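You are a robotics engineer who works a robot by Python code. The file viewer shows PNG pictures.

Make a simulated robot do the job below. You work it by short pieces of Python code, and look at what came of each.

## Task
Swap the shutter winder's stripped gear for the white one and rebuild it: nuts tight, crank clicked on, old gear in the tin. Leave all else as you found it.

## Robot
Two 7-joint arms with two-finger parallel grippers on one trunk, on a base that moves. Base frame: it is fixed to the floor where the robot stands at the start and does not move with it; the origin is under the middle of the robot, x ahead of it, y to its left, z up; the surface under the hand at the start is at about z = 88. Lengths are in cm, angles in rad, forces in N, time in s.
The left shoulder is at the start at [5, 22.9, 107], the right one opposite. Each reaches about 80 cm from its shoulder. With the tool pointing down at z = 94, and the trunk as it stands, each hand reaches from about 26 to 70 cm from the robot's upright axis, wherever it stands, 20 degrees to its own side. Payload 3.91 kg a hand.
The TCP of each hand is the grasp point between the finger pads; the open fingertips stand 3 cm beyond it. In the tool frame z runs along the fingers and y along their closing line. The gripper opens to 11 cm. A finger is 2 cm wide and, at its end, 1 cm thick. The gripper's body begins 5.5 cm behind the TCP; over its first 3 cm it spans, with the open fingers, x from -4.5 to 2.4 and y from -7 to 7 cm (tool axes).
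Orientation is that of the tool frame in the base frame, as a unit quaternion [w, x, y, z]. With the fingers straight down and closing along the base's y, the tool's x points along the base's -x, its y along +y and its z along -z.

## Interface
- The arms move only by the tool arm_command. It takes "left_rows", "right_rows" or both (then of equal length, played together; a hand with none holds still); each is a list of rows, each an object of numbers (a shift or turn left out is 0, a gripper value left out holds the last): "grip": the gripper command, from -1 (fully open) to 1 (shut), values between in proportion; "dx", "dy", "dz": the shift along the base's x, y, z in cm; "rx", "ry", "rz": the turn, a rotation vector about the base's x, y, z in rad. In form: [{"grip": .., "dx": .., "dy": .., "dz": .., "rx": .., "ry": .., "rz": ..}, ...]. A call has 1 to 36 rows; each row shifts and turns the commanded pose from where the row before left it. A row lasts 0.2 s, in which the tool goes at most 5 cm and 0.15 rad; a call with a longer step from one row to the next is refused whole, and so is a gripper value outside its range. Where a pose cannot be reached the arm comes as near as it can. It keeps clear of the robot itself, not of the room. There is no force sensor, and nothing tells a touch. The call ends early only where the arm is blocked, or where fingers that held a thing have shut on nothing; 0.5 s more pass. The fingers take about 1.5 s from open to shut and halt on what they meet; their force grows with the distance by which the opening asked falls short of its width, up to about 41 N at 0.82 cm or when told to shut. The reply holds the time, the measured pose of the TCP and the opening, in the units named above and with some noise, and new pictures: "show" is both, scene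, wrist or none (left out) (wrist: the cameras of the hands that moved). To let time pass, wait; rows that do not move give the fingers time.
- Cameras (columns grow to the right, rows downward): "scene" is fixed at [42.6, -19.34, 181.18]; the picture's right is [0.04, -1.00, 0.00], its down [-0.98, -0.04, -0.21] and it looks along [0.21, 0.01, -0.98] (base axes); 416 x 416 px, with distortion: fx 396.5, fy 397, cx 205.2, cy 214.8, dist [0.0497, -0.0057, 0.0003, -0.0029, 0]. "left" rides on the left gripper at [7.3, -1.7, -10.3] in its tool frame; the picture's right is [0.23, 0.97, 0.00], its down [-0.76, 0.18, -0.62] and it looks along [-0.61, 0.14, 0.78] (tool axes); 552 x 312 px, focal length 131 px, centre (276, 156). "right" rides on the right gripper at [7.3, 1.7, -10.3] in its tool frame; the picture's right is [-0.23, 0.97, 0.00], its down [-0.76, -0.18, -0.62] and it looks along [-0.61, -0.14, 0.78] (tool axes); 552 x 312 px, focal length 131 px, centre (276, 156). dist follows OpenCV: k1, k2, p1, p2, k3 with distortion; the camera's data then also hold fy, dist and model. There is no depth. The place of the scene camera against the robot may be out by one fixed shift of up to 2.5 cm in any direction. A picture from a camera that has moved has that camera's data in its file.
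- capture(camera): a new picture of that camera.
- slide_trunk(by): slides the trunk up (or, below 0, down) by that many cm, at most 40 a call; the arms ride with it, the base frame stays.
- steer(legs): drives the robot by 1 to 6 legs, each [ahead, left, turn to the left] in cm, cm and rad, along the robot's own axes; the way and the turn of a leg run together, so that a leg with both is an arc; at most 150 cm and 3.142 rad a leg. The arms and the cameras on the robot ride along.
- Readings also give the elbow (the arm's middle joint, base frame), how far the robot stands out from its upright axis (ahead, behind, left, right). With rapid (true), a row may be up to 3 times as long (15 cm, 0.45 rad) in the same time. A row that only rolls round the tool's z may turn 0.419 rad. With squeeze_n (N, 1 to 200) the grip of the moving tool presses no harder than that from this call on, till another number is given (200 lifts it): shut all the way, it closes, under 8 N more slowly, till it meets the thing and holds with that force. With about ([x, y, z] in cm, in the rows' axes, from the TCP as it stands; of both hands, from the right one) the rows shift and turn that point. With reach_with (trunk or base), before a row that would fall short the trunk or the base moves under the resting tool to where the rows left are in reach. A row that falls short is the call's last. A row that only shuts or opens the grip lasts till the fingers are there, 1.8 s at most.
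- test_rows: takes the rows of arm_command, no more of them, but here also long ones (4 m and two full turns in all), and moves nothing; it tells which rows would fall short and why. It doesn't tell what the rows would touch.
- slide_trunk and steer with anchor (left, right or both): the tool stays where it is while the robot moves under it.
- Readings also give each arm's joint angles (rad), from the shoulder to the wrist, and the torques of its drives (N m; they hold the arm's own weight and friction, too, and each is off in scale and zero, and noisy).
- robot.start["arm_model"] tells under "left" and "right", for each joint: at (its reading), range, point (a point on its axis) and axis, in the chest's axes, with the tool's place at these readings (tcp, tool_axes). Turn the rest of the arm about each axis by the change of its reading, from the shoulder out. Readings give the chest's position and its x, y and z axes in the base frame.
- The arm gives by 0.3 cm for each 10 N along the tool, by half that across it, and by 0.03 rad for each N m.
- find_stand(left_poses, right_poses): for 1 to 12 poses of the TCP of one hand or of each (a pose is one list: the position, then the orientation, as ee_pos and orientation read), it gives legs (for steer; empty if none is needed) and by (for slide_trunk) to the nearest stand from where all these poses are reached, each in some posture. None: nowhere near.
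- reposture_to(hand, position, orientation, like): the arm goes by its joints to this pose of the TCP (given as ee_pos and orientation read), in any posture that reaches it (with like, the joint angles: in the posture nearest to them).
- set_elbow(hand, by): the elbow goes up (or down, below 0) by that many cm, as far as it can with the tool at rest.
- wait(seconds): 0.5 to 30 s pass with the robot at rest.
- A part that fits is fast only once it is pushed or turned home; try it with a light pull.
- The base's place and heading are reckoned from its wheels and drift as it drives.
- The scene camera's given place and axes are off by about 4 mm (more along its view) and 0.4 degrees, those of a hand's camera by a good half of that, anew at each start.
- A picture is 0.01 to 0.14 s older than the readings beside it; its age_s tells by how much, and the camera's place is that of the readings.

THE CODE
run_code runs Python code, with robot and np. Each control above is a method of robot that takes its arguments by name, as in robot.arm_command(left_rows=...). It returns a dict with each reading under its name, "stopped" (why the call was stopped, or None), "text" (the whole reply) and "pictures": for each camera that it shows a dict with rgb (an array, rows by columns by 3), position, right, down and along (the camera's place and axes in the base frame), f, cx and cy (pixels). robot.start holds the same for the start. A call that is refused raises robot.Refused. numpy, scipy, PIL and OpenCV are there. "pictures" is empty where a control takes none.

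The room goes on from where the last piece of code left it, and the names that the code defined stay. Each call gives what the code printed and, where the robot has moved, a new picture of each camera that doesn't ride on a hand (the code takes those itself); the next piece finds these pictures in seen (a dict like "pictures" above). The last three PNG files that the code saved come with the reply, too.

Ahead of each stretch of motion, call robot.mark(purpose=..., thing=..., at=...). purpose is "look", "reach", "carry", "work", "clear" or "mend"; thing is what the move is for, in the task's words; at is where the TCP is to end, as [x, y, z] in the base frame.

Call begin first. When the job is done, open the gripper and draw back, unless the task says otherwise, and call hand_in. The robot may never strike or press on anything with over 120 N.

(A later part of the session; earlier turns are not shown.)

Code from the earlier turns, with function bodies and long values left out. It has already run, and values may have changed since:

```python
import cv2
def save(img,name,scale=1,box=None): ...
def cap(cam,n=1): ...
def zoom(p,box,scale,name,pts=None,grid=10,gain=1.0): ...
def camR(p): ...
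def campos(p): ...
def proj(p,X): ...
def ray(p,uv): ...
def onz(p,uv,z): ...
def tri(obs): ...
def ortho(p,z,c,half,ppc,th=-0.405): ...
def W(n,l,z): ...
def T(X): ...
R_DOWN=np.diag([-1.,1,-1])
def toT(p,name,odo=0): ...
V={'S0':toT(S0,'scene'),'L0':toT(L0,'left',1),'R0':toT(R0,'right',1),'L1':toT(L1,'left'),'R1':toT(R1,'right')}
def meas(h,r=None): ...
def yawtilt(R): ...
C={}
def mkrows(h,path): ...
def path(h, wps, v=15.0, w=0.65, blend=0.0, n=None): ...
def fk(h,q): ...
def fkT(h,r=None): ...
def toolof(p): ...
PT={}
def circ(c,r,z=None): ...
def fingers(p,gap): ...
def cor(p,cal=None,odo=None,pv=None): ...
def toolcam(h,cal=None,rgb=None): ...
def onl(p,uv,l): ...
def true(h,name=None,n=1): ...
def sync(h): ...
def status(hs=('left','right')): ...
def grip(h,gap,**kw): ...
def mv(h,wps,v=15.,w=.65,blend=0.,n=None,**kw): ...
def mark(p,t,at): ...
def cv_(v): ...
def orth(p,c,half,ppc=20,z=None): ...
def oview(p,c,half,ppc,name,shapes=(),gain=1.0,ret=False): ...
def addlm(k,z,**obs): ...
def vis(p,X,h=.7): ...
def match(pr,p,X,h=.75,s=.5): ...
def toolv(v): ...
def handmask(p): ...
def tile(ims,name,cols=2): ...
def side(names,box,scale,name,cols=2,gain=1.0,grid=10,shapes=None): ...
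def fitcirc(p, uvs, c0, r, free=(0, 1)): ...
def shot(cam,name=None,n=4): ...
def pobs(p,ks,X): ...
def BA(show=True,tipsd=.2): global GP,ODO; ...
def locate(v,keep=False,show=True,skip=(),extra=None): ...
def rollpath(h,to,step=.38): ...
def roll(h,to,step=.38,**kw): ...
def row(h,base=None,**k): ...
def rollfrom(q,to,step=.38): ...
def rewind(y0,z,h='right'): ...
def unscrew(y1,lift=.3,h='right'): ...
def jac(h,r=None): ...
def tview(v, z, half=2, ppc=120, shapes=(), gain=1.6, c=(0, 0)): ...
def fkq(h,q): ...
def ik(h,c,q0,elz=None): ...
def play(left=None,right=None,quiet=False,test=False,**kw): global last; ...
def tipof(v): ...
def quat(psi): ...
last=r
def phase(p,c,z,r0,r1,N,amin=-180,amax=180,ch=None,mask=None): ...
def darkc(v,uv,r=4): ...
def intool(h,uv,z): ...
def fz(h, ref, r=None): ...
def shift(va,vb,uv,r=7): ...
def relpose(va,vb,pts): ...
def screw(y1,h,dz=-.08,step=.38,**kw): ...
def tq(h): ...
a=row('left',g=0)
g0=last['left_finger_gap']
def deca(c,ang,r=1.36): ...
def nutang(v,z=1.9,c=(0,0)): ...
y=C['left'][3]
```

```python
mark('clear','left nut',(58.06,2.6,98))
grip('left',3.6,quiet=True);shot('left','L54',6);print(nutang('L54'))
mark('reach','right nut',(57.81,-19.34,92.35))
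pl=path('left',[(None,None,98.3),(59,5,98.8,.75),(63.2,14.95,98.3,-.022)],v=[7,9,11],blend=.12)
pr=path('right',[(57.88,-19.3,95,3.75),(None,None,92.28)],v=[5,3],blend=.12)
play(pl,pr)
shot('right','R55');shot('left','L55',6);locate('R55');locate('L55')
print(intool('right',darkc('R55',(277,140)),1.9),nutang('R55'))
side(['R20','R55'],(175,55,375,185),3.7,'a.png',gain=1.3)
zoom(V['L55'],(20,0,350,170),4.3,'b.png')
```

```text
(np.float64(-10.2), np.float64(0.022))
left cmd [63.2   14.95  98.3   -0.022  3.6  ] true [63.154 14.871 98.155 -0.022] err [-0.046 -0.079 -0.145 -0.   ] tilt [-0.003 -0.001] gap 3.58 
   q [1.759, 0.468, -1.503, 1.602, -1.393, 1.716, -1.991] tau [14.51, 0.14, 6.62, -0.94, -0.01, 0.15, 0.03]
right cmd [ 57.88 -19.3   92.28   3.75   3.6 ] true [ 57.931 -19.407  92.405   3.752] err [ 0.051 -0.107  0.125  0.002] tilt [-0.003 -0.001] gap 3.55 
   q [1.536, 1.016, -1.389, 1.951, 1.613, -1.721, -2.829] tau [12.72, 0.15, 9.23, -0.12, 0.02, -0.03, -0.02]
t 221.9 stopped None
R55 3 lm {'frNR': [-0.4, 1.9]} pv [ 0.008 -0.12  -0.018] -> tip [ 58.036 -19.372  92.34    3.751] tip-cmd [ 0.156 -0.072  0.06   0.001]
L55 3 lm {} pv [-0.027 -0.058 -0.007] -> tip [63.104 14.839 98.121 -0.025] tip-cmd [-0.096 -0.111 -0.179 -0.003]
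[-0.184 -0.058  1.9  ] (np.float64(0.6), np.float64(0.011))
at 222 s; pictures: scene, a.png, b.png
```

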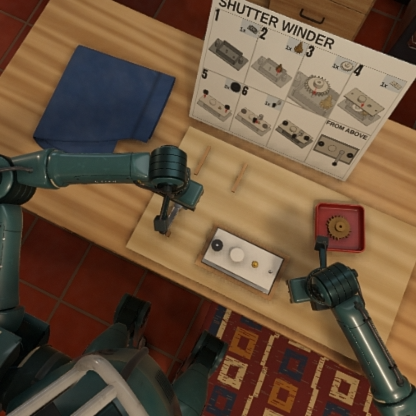

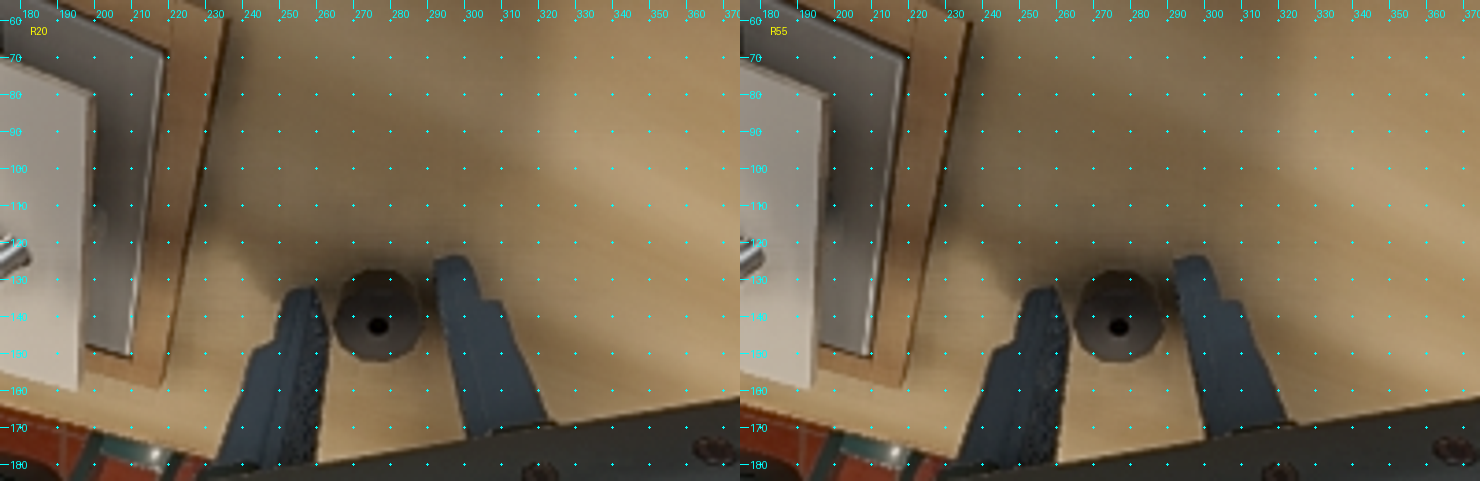

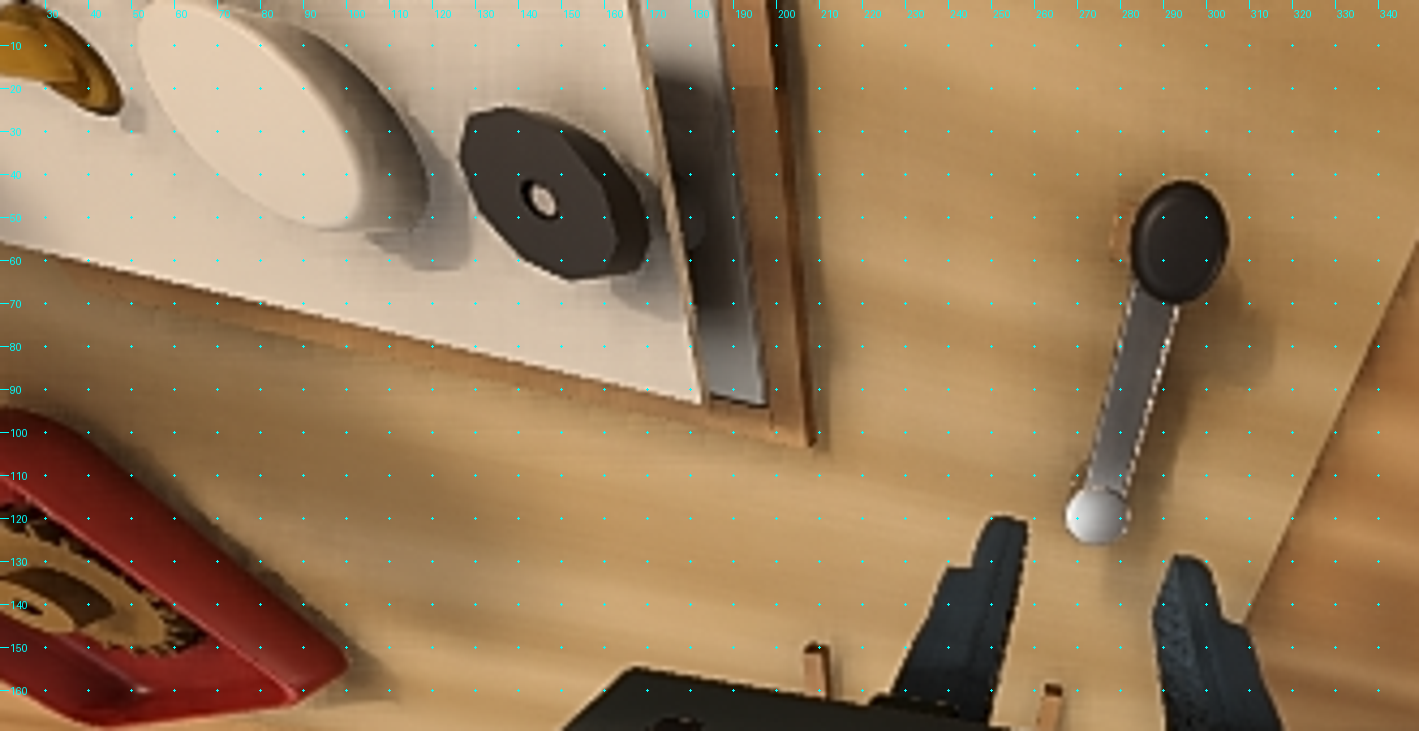

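```python
locate('R47',show=False);p=cv_('R47');base=np.mean([shift('R47','R53',uv,5)[0] for uv in[(217,47),(212,134),(257,114)]],0);print('static',base)
D={}
for k,uv,z,r in[('tipB',(171,99),93.3,6),('shaft',(128,86),93.2,5),('cov',(190,62),92.35,4),('knob',(60,64),93.7,24)]:
    d=shift('R47','R53',uv,r)[0]-base;D[k]=onz(p,np.array(uv)+d,z)-onz(p,uv,z);print(k,d,D[k])
a=row('right',n=57.74,l=-19.34);play(right=[a,row('right',a,g=0)],quiet=True)
mark('carry','right nut',(57.75,-10.6,96.2))
tb=PT['tipB']+D['tipB']
mv('right',[(None,None,96.6),(tb[0],-17.7,98.2),(tb[0],-11.2,98.2),(tb[0],tb[1]+.06,97.8),(None,None,97.4)],v=[9,8,10,5,3],blend=.1)
shot('right','R56',6);locate('R56',skip=['covFR','covNR','covFL','covNL','hole','knob']);locate('R56')
print(intool('right',darkc('R56',(277,140)),1.9),tb)
side(['R18','R56'],(225,85,325,165),7,'a.png',gain=1.4,shapes=[circ(tb,.3),circ(tb,.3,92.35),circ(PT['hole']+D['shaft'],.75)])
```

```text
static [-0.012 -0.006]
tipB [-0.502  1.073] [-0.131  0.064  0.   ]
shaft [-0.327  0.673] [-0.079  0.05   0.   ]
cov [-0.142  1.222] [-0.104  0.019  0.   ]
knob [0.375 0.795] [-0.061  0.006  0.   ]
right cmd [ 57.712 -10.473  97.4     3.75    0.   ] true [ 57.451 -10.422  97.493   3.754] err [-0.261  0.051  0.093  0.004] tilt [-0.006 -0.   ] gap 2.54 
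   q [1.641, 0.757, -1.351, 1.911, 1.714, -1.806, -2.59] tau [13.86, 0.19, 8.89, -0.99, -0.08, 0.05, -0.09]
t 225.1 stopped None
R56 2 lm {} pv [ 0.112 -0.173 -0.088] -> tip [ 57.687 -10.46   97.443   3.754] tip-cmd [-0.025  0.013  0.043  0.004]
R56 6 lm {} pv [ 0.147 -0.218  0.041] -> tip [ 57.661 -10.526  97.316   3.755] tip-cmd [-0.051 -0.053 -0.084  0.005]
[-0.089 -0.041  1.9  ] [ 57.712 -10.533  93.703]
at 225 s; pictures: scene, a.png
```

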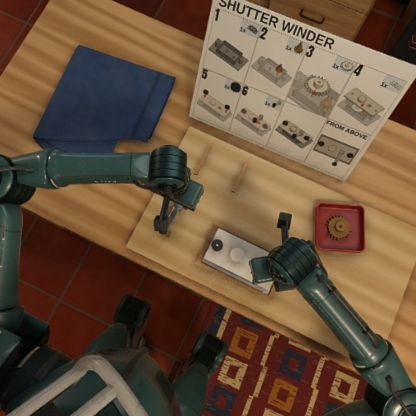

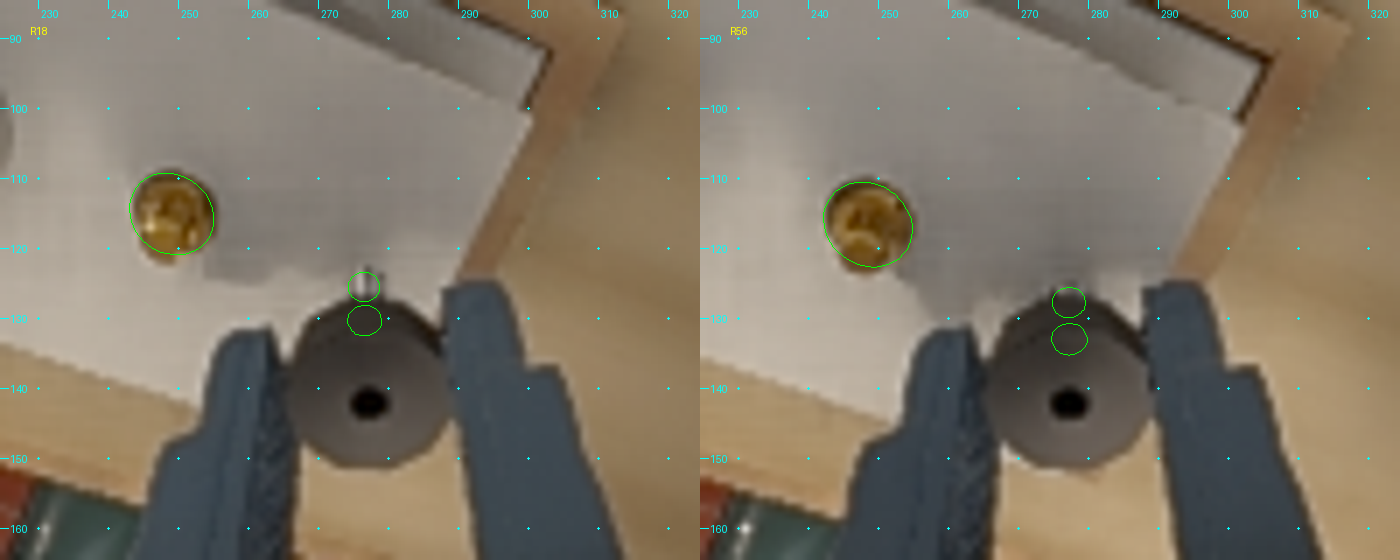

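```python
refB=[14.1,0.1,9.1,-.9,0,0,0]
mv('right',[(57.71,-10.48,96.5)],v=1.3);f=fz('right',refB);print('force',f)
if f[2]<5:
    mark('work','right nut',(57.71,-10.53,95.7))
    mv('right',[(None,None,95.85)],v=1.3);f=fz('right',refB);print('force',f)
    shot('right','R57');locate('R57')
    roll('right',-1.905,.33);print('force',fz('right',refB))
    shot('right','R58');locate('R58');t0=list(last['right_joint torques'])
    mv('right',[(None,None,96.2)],v=2);print('force',fz('right',t0))
    shot('right','R59');locate('R59')
    side(['R57','R58','RB4','R59'],(225,85,325,165),7,'a.png',gain=1.4)
```

```text
right cmd [ 57.71 -10.48  96.5    3.75   0.  ] true [ 57.633 -10.439  96.42    3.753] err [-0.077  0.041 -0.08   0.003] tilt [-0.004 -0.001] gap 2.54 
   q [1.621, 0.761, -1.36, 1.92, 1.695, -1.792, -2.592] tau [14.18, 0.75, 9.0, -0.77, 0.02, 0.08, -0.06]
t 226.4 stopped None
force [-0.071  0.188  0.015]
right cmd [ 57.71 -10.48  95.85   3.75   0.  ] true [ 57.651 -10.554  96.054   3.752] err [-0.059 -0.074  0.204  0.002] tilt [-0.002 -0.002] gap 2.54 
   q [1.613, 0.764, -1.363, 1.922, 1.684, -1.785, -2.594] tau [11.9, -0.26, 7.13, -0.54, 0.1, 0.2, -0.12]
t 227.4 stopped None
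force [ 0.11  -1.074  6.318]
R57 7 lm {} pv [ 0.066 -0.098  0.016] -> tip [ 57.754 -10.609  95.975   3.754] tip-cmd [ 0.044 -0.129  0.125  0.004]
right cmd [ 57.71  -10.48   95.85   -1.905   0.   ] true [ 57.652 -10.595  96.052  -1.905] err [-0.058 -0.115  0.202  0.   ] tilt [ 0.001 -0.001] gap 2.54 
   q [1.981, 0.761, -1.813, 1.927, 1.861, -1.515, 3.012] tau [12.5, -2.04, 7.46, -0.48, 0.55, -0.08, 0.04]
t 231.8 stopped None
force [ 2.33  -1.653  4.459]
R58 5 lm {'frFR': [-0.5, -0.9]} pv [ 0.094 -0.11   0.046] -> tip [ 57.785 -10.584  95.934  -1.9  ] tip-cmd [ 0.075 -0.104  0.084  0.005]
right cmd [ 57.71  -10.48   96.2    -1.905   0.   ] true [ 57.657 -10.591  96.056  -1.904] err [-0.053 -0.111 -0.144  0.001] tilt [ 0.    -0.001] gap 2.54 
   q [2.004, 0.757, -1.838, 1.927, 1.874, -1.503, 3.007] tau [14.65, -1.09, 10.03, -0.63, 0.66, -0.08, -0.04]
t 232.5 stopped None
force [ 0.701  0.044 -7.145]
R59 5 lm {'frFR': [-0.5, -0.8]} pv [ 0.095 -0.114  0.056] -> tip [ 57.787 -10.583  95.929  -1.899] tip-cmd [ 0.077 -0.103 -0.271  0.006]
at 233 s; pictures: scene, a.png
```

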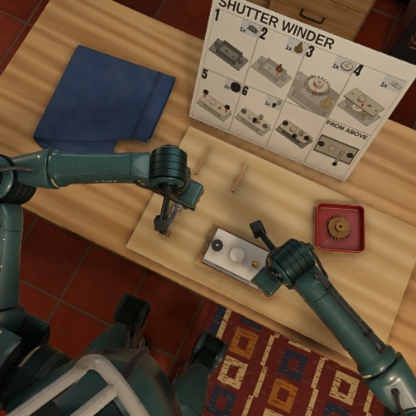

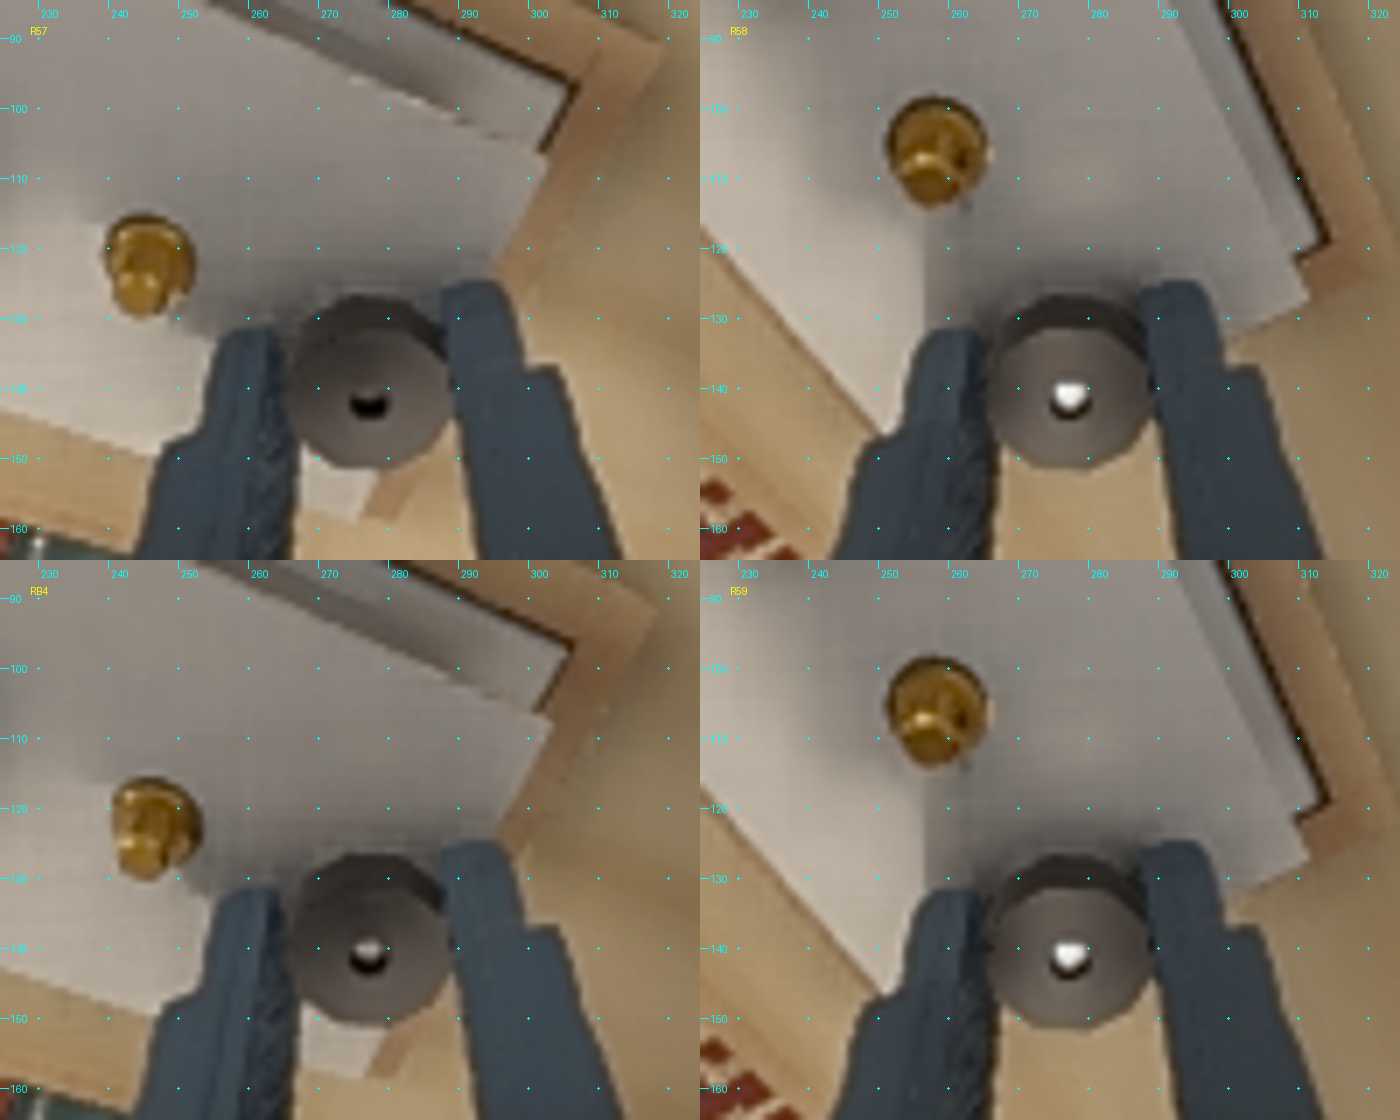

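```python
for k,(y0,z) in enumerate([(3.75,95.98),(4.055,95.9),(4.055,95.82)]):
    rewind(y0,z,'right');screw(-1.6,'right');t7=tq('right');shot('right','RS%d'%k);locate('RS%d'%k);print(nutang('RS%d'%k))
    assert abs(t7)<.25
rewind(4.055,95.76,'right');screw(1.55,'right',-.05,.33);t7=tq('right');shot('right','RS3');print(nutang('RS3'))
while C['right'][3]>-.6 and abs(t7)<.25:
    y=C['right'][3];play(right=[row('right',y=y-.125),row('right',y=y-.25)],quiet=True);t7=tq('right');shot('right','RS4');print(nutang('RS4'))
tile([tview(v,1.9,shapes=[deca((0,0,-1.9),0,1.5)]) for v in('R12','RS0','RS1','RS2','RS3','RS4')],'a.png',3)
```

```text
right yaw -1.600 lag 0.004 z 95.93 gap 2.55 tau [12.77, -1.24, 9.54, -1.32, 0.55, 0.37, 0.02]
RS0 2 lm {} pv [0.079 0.047 0.049] -> tip [ 57.712 -10.533  95.924  -1.596] tip-cmd [ 0.002 -0.053  0.024  0.004]
(np.float64(-0.9), np.float64(0.019))
right yaw -1.600 lag -0.004 z 95.73 gap 2.58 tau [14.63, -2.19, 9.88, -1.09, 0.49, 0.31, 0.01]
RS1 1 lm {} pv [-0.068  0.016  0.017] -> tip [ 57.756 -10.563  95.727  -1.604] tip-cmd [ 0.046 -0.083 -0.093 -0.004]
(np.float64(1.8), np.float64(0.022))
right yaw -1.600 lag -0.002 z 95.71 gap 2.56 tau [13.84, -1.69, 8.65, -0.9, 0.69, 0.05, 0.02]
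RS2 1 lm {} pv [ 0.003 -0.018 -0.004] -> tip [ 57.776 -10.54   95.7    -1.602] tip-cmd [ 0.066 -0.06  -0.04  -0.002]
(np.float64(-0.9), np.float64(0.026))
right yaw 1.550 lag 0.004 z 95.81 gap 2.56 tau [13.82, -1.24, 9.31, -0.76, 0.43, 0.26, 0.03]
(np.float64(0.8), np.float64(0.02))
right yaw 1.300 lag 0.006 z 95.73 gap 2.56 tau [14.14, -1.39, 9.15, -0.63, 0.43, 0.21, 0.13]
(np.float64(1.5), np.float64(0.021))
right yaw 1.050 lag 0.006 z 95.69 gap 2.56 tau [13.92, -0.98, 9.09, -0.51, 0.51, 0.28, 0.18]
(np.float64(0.8), np.float64(0.019))
right yaw 0.800 lag 0.012 z 95.78 gap 2.59 tau [14.17, -2.05, 9.02, -1.27, 0.28, 0.45, 0.31]
(np.float64(2.2), np.float64(0.018))
at 268 s; pictures: scene, a.png
```

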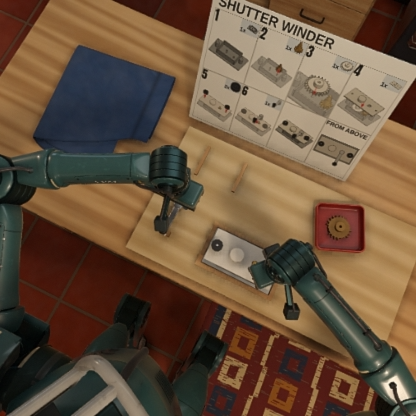

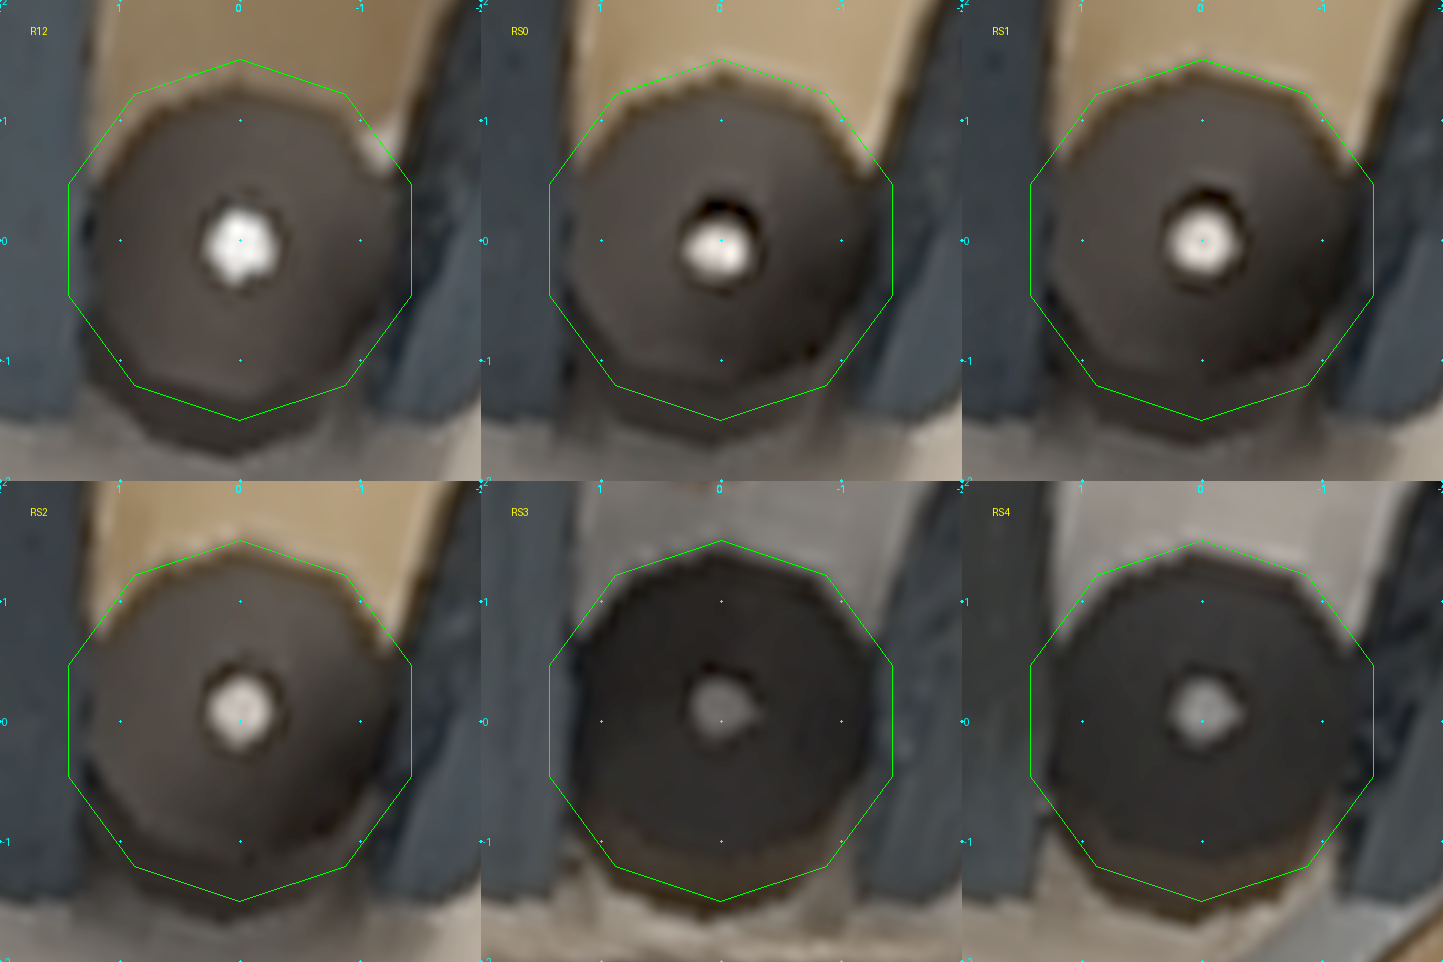

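```python
for i in range(5):
    y=C['right'][3];d=.3 if i==0 else .16
    play(right=[row('right',y=y-d/2),row('right',y=y-d)],quiet=True);t7=tq('right');shot('right','RT%d'%i,8);print(nutang('RT%d'%i))
    if t7>.54: break
tile([tview('RT%d'%j,1.9,shapes=[deca((0,0,-1.9),0,1.5)]) for j in range(i+1)],'a.png',3)
shot('left','L60',6);side(['L55','L60'],(20,0,220,120),3.7,'b.png')
```

```text
right yaw 0.500 lag 0.009 z 95.69 gap 2.47 tau [13.9, -1.6, 8.57, -0.82, 0.52, 0.09, 0.27]
(np.float64(16.1), np.float64(0.021))
right yaw 0.340 lag 0.019 z 95.69 gap 2.49 tau [14.12, -0.52, 8.74, -1.77, 0.05, -0.03, 0.46]
(np.float64(16.3), np.float64(0.033))
right yaw 0.180 lag 0.024 z 95.72 gap 2.46 tau [13.93, -0.11, 8.51, -1.97, 0.19, 0.11, 0.58]
(np.float64(-17.3), np.float64(0.023))
at 271 s; pictures: scene, a.png, b.png
```

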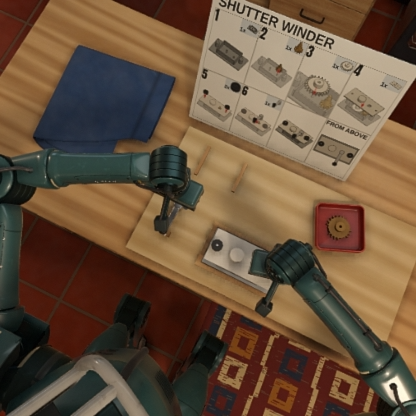

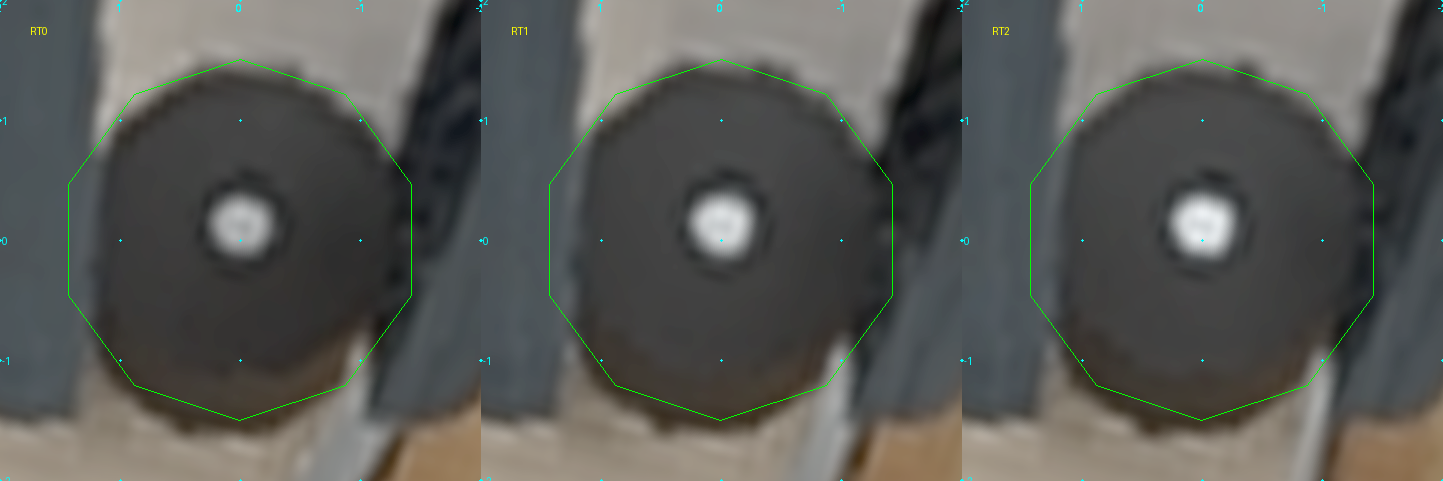

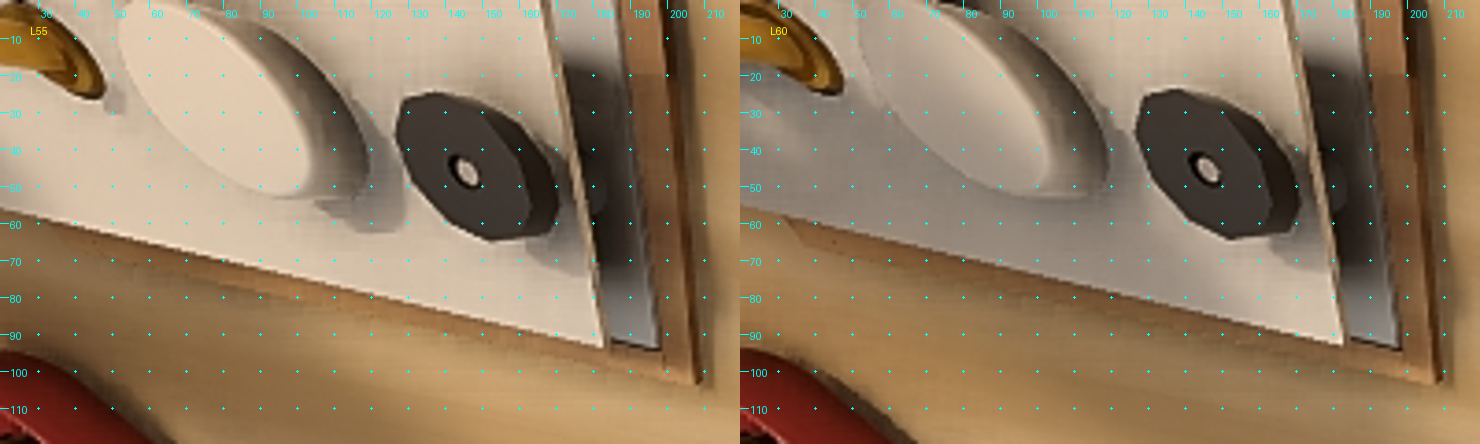

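```python
locate('L60');locate('L55')
def nutw(v,k='studA',z=93.93,amin=-180,amax=30):
    p=cv_(v);c=PT[k];a=np.radians(np.arange(amin,amax,1.));rs=np.linspace(.95,1.8,86)
    X=np.stack([c[0]+rs[:,None]*np.cos(a),c[1]+rs[:,None]*np.sin(a),np.full((86,len(a)),z)],-1);uv=proj(p,X).astype(np.float32)
    s=cv2.remap(p['rgb'].astype(np.float32),uv[...,0],uv[...,1],cv2.INTER_CUBIC).sum(2);g=np.clip(np.diff(s,axis=0),0,None)**2;r=(g*rs[1:,None]).sum(0)/g.sum(0)
    A=np.stack([np.cos(10*a),np.sin(10*a),a*0+1,np.cos(a),np.sin(a)],1);k=np.linalg.lstsq(A,r,rcond=None)[0]
    return round(np.degrees(np.arctan2(k[1],k[0]))/10,1),round(np.hypot(k[0],k[1]),3),k[2:]
for v in('L8','L55','L60'):print(v,nutw(v))
for v in('L51','L52','L53','L54'):print(v,(np.degrees(tipof(v)[3])+nutang(v)[0]+18)%36-18)
tile([oview(cv_(v),PT['studA'],2,120,None,[circ(PT['studA'],1.5)],gain=1.5,ret=True) for v in('L8','L55','L60')],'a.png',3)
```

```text
L60 3 lm {} pv [-0.154 -0.06   0.002] -> tip [63.122 14.848 98.125 -0.017] tip-cmd [-0.078 -0.102 -0.175  0.005]
L55 3 lm {} pv [-0.027 -0.058 -0.007] -> tip [63.104 14.839 98.121 -0.025] tip-cmd [-0.096 -0.111 -0.179 -0.003]
L8 (np.float64(-0.7), np.float64(0.023), array([1.293, 0.006, 0.066]))
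L55 (np.float64(2.3), np.float64(0.012), array([ 1.281, -0.014,  0.147]))
L60 (np.float64(5.4), np.float64(0.021), array([1.295, 0.053, 0.116]))
L51 15.685270474960987
L52 8.55934306278452
L53 0.05133521324945178
L54 5.715502295523152
at 271 s; pictures: a.png
```

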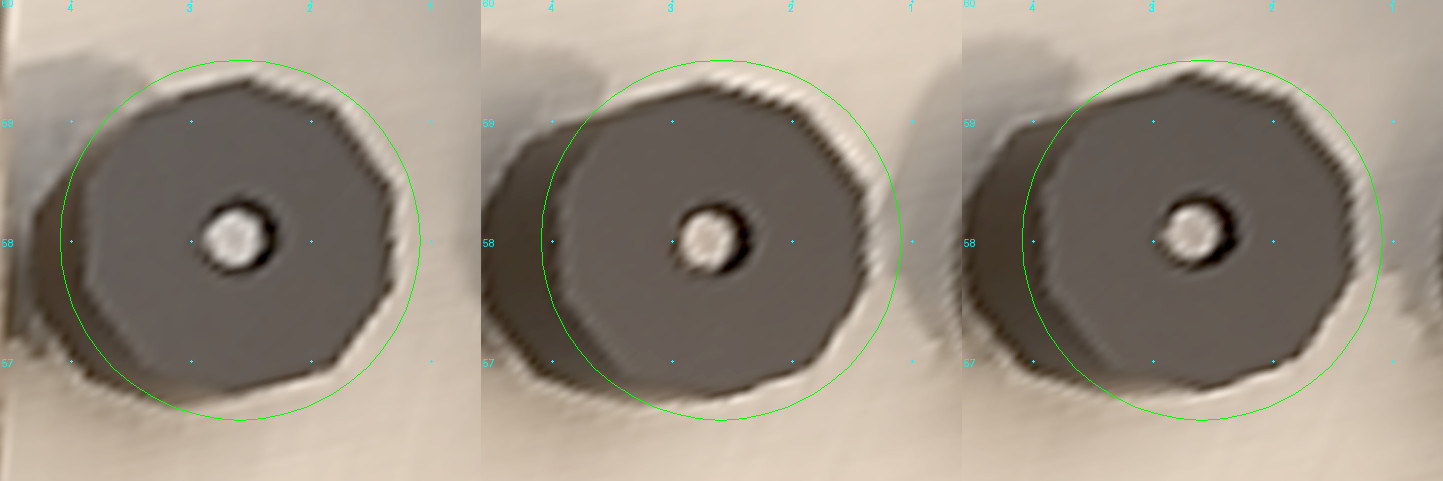

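```python
mark('clear','right nut',(55,-30,99.5))
grip('right',3.4,quiet=True);shot('right','R61',8);print(nutang('R61'))
mv('right',[(None,None,98.6),(57.3,-14,99.5),(55,-29.5,99.3,0,4.2)],v=[7,10,15],blend=.12)
shot('right','R62',8);shot('left','L62',8);shot('scene','S62',8)
MOVED=['covFR','covNR','covFL','covNL','hole','knob']
locate('R62',skip=MOVED);locate('L62',skip=MOVED);print(nutw('L62'))
print('hub on rest',tri([(cv_('L62'),(274.5,119.2)),(cv_('L30'),(371,65)),(cv_('L22'),(377.8,119.3)),(cv_('L11'),(222.5,143.7)),(cv_('R36'),(361,142.5))]))
zoom(V['R62'],(375,15,552,150),8,'a.png',gain=1.2)
zoom(V['L62'],(240,30,320,150),9,'b.png')
```

```text
(np.float64(-16.3), np.float64(0.021))
right cmd [ 55.  -29.5  99.3   0.    4.2] true [ 55.029 -29.57   99.359   0.002] err [ 0.029 -0.07   0.059  0.002] tilt [0.    0.003] gap 4.15 
   q [1.92, 1.279, -1.606, 1.915, 1.77, -1.815, 0.642] tau [9.59, -3.31, 8.85, -1.77, 0.03, 0.08, -0.04]
t 274.4 stopped None
R62 4 lm {'inNR': [-0.7, 0.2]} pv [-0.009 -0.036  0.049] -> tip [ 55.032 -29.583  99.3     0.002] tip-cmd [ 0.032 -0.083  0.     0.002]
L62 2 lm {} pv [-0.089 -0.023 -0.06 ] -> tip [63.088 14.887 98.196 -0.02 ] tip-cmd [-0.112 -0.063 -0.104  0.002]
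(np.float64(3.4), np.float64(0.02), array([1.302, 0.001, 0.1  ]))
hub on rest (array([63.136, 14.912, 91.476]), array([-0.008,  0.44 , -0.07 , -0.158, -0.559, -0.018,  0.501,  0.064,  0.556,  0.07 ]))
at 274 s; pictures: scene, a.png, b.png
```

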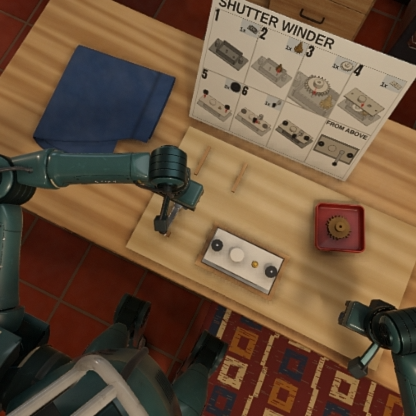

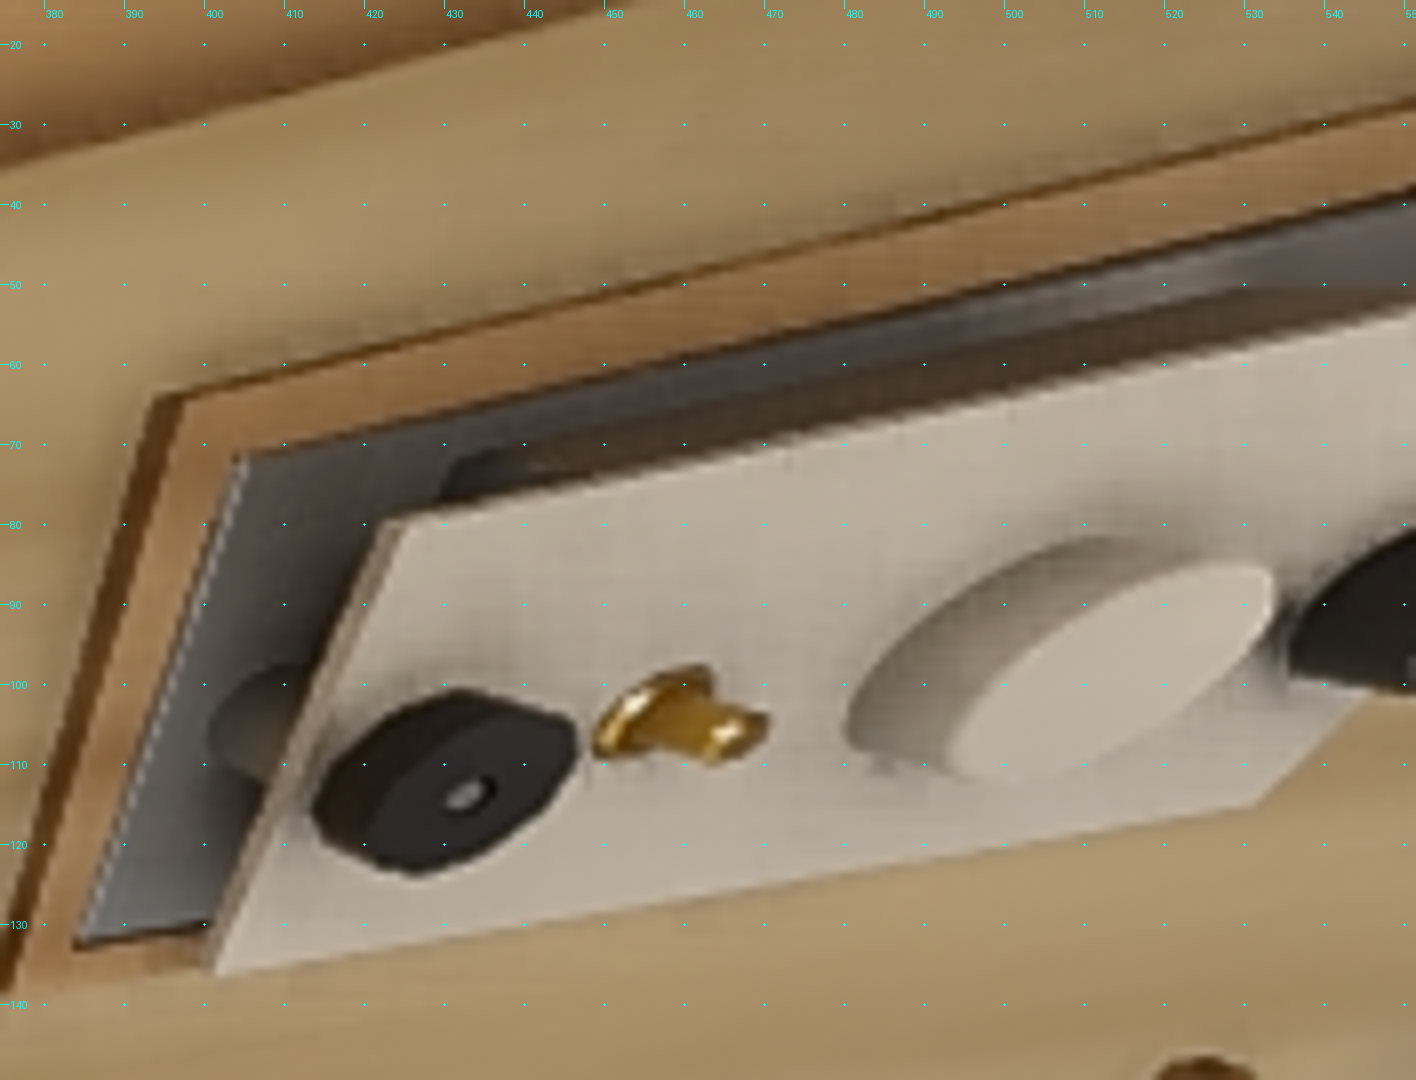

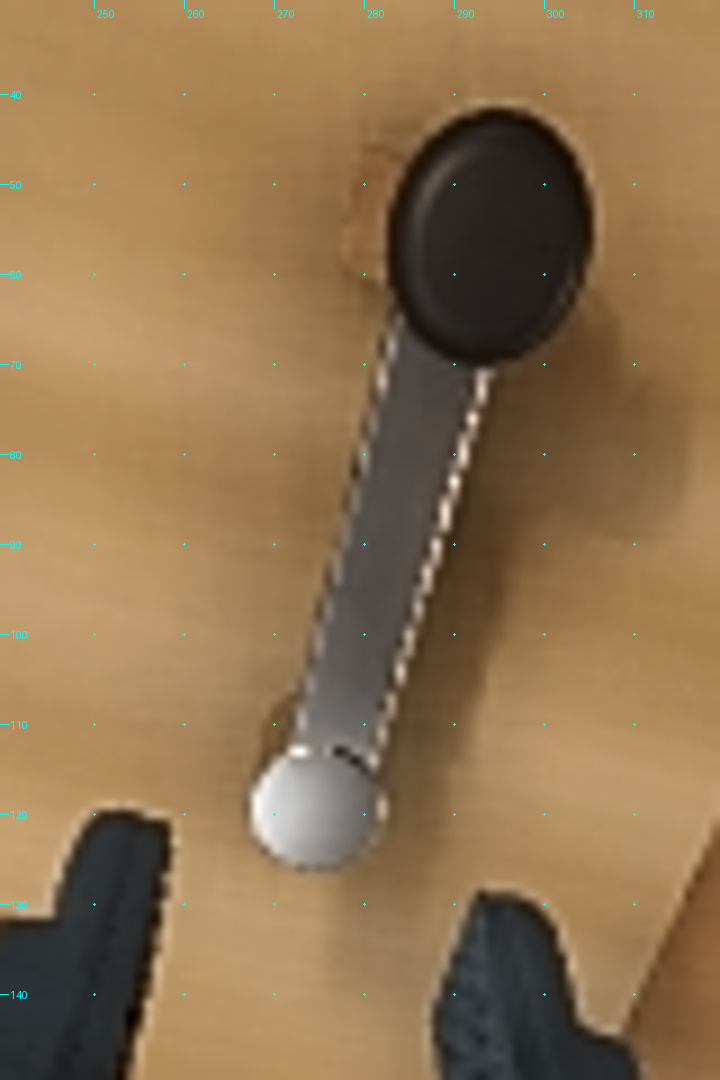

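```python
p=cv_('R62');print('shaft now',onz(p,(466,106.3),93.55),'before',onz(cv_('R2'),(473.8,111.7),93.55),'hole',onz(p,(456,103.4),92.38),'stud',onz(p,(433.2,113.8),93.82))
mark('reach','crank',(63.15,14.9,93.5))
mv('left',[(63.26,14.97,96.5,-.02,3.2),(None,None,93.58)],v=[6,4],blend=.1)
shot('left','L63');grip('left',0,quiet=True);shot('left','L64')
mark('carry','crank',(57.85,-6.85,97.1))
mv('left',[(None,None,95.3),(None,None,98.6),(62.5,12,99.7),(58.1,-5.8,99.7,-.012),(57.9,-6.8,99.2),(None,None,98.7)],v=[3,8,10,14,6,3],blend=.1)
shot('left','L65',8);shot('right','R65',8);locate('L65',skip=MOVED);locate('L65');locate('R65',skip=MOVED)
side(['L7','L64','L65'],(235,25,335,160),5,'a.png',cols=3)
zoom(V['R65'],(435,55,552,135),12,'b.png',gain=1.3)
```

```text
shaft now [57.798 -6.967 93.55 ] before [57.843 -6.881 93.55 ] hole [57.828 -6.897 92.38 ] stud [ 57.772 -10.642  93.82 ]
left cmd [63.26 14.97 93.58 -0.02  3.2 ] true [63.218 14.958 93.511 -0.019] err [-0.042 -0.012 -0.069  0.001] tilt [-0.003 -0.003] gap 3.28 
   q [1.682, 0.482, -1.545, 1.641, -1.464, 1.642, -1.977] tau [14.01, -0.62, 6.54, -1.12, 0.04, -0.05, 0.05]
t 276.2 stopped None
left cmd [57.9   -6.8   98.7   -0.012  0.   ] true [57.835 -6.871 98.535 -0.01 ] err [-0.065 -0.071 -0.165  0.002] tilt [-0.003  0.003] gap 1.88 
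   q [1.798, -0.166, -1.503, 1.203, -1.372, 1.681, -1.747] tau [13.98, 0.92, 6.47, -1.5, 0.14, -0.03, 0.02]
t 281.0 stopped None
L65 6 lm {'frFR': [-1.2, 0.7]} pv [-0.006  0.022 -0.082] -> tip [57.811 -6.888 98.616 -0.009] tip-cmd [-0.089 -0.088 -0.084  0.003]
L65 10 lm {'covNL': [0.0, -0.9], 'covNR': [-0.6, -0.4], 'frFR': [-0.8, 0.8], 'frNR': [1.0, 0.2]} pv [-0.053  0.001 -0.108] -> tip [57.792 -6.938 98.625 -0.01 ] tip-cmd [-0.108 -0.138 -0.075  0.002]
R65 4 lm {'inNR': [-0.8, 0.2]} pv [-0.013 -0.014  0.027] -> tip [ 55.047 -29.583  99.309   0.001] tip-cmd [ 0.047 -0.083  0.009  0.001]
at 281 s; pictures: scene, a.png, b.png
```

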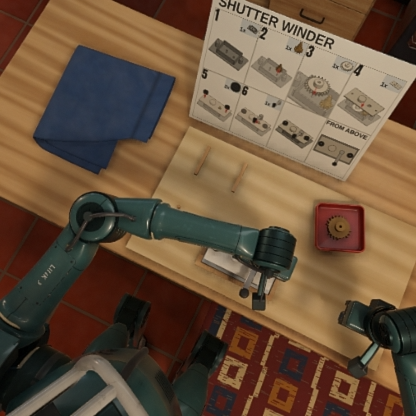

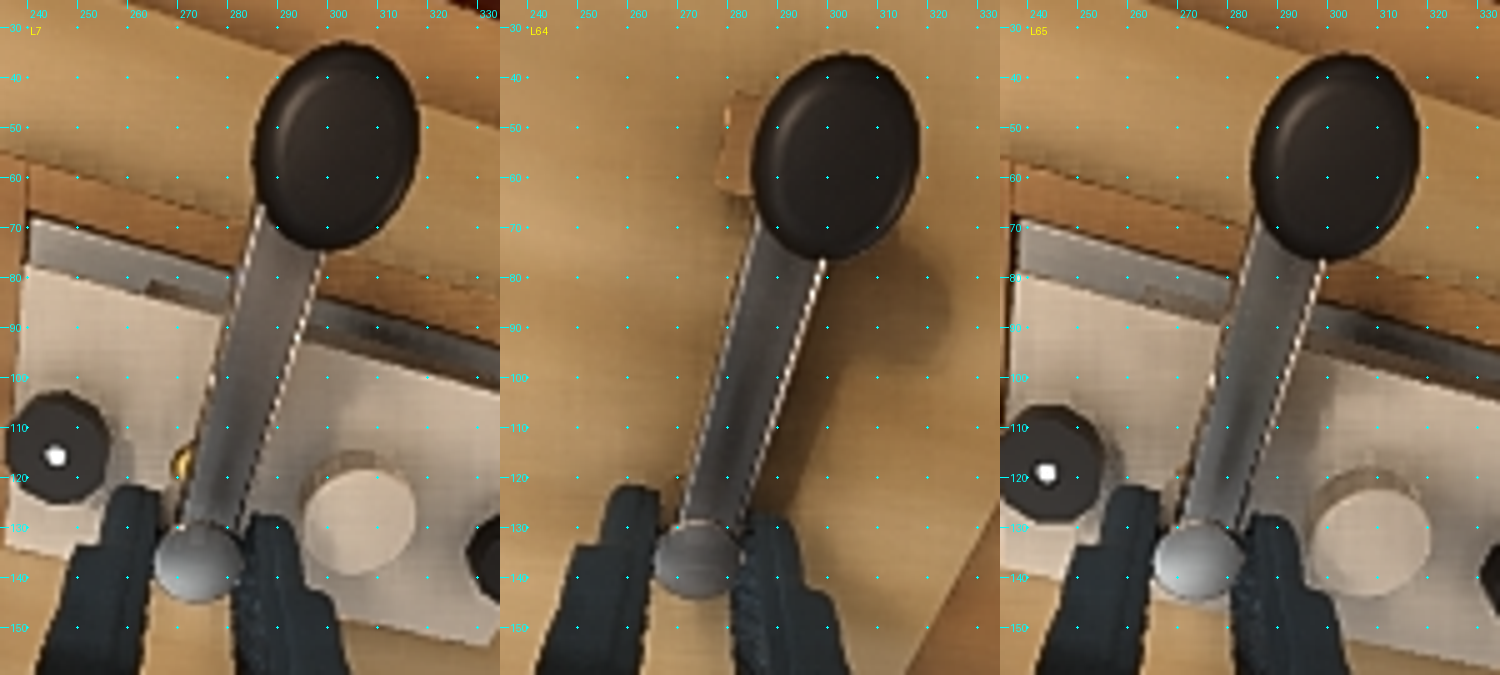

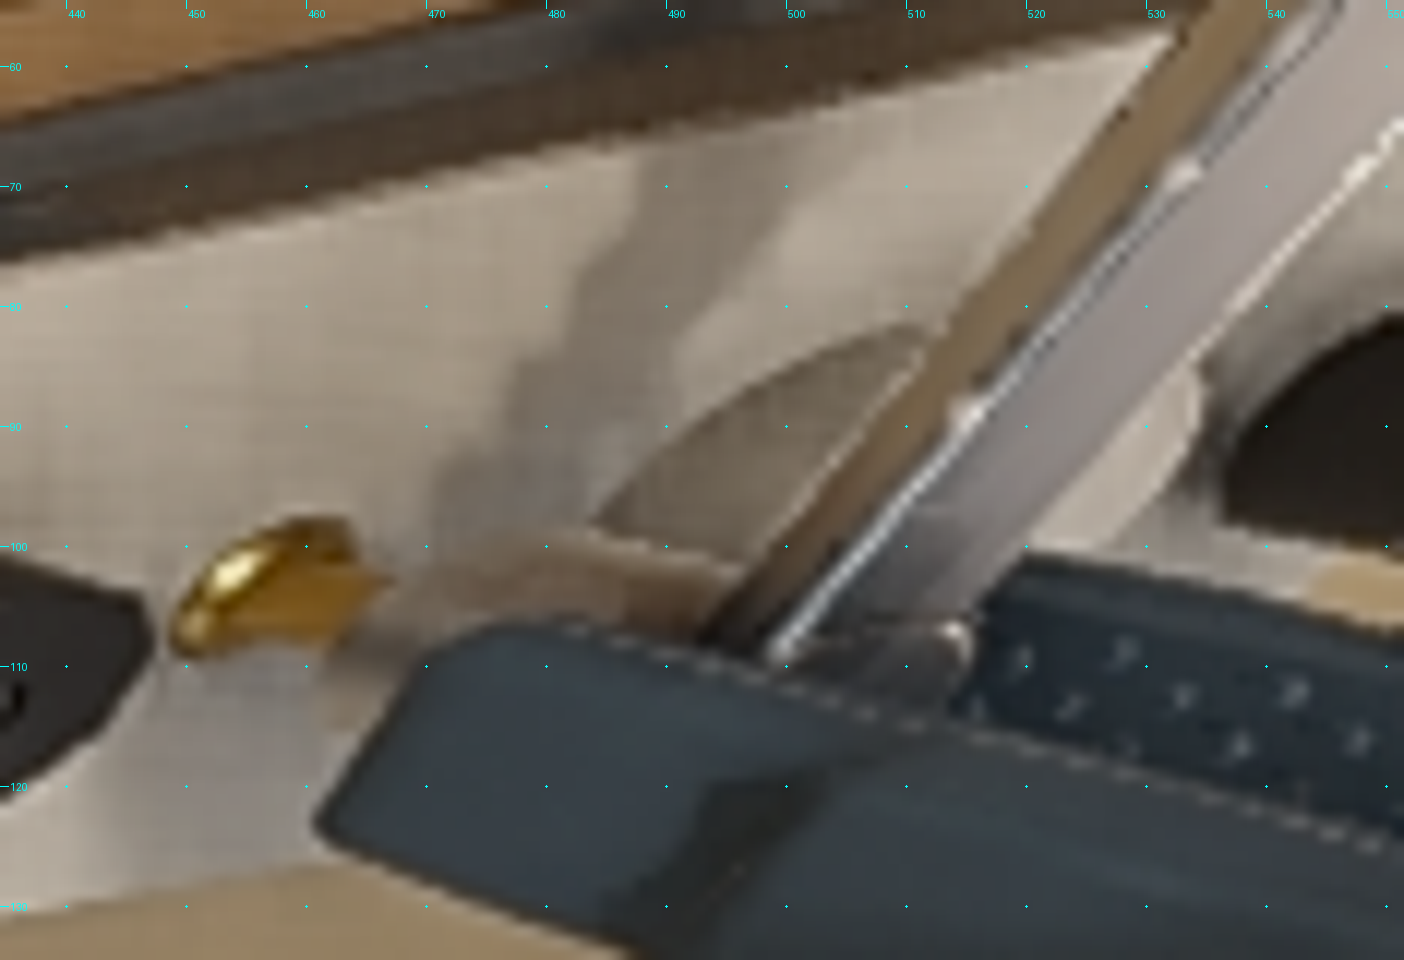

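```python
p=cv_('R65')
hb,e=fitcirc(p,[(461,112.5),(462,109),(464.5,105.5),(468,102.6),(472,100.4),(477,99.1),(463,115.3)],(57.9,-6.9,94.0),.93,(0,2));print('hub bottom',hb,e)
print('arm',onl(p,(499.5,108.5),-7.42),onl(p,(544,56),-7.38))
for v,uv in(('L7',(274.1,136.8)),('L65',(274.2,136.4))):print(v,intool('left',uv,1.97))
print('shaft',onl(cv_('R62'),(466,106.3),-6.9),onl(cv_('R2'),(473.8,111.7),-6.88))
zoom(p,(435,75,530,135),14,'a.png',[proj(p,x) for x in [circ(hb,.93),circ((57.82,-6.9,93.52),.4),circ((57.82,-6.9,hb[2]),.93)]],gain=1.0)
```

```text
hub bottom [57.796 -6.9   93.992  0.93 ] [-0.04 -0.04  0.02  0.04  0.02 -0.02  0.06]
arm [56.985 -7.42  96.466] [52.731 -7.38  96.524]
L7 [0.055 0.009 1.97 ]
L65 [0.105 0.008 1.97 ]
shaft [57.831 -6.9   93.499] [57.844 -6.88  93.549]
at 281 s; pictures: a.png
```

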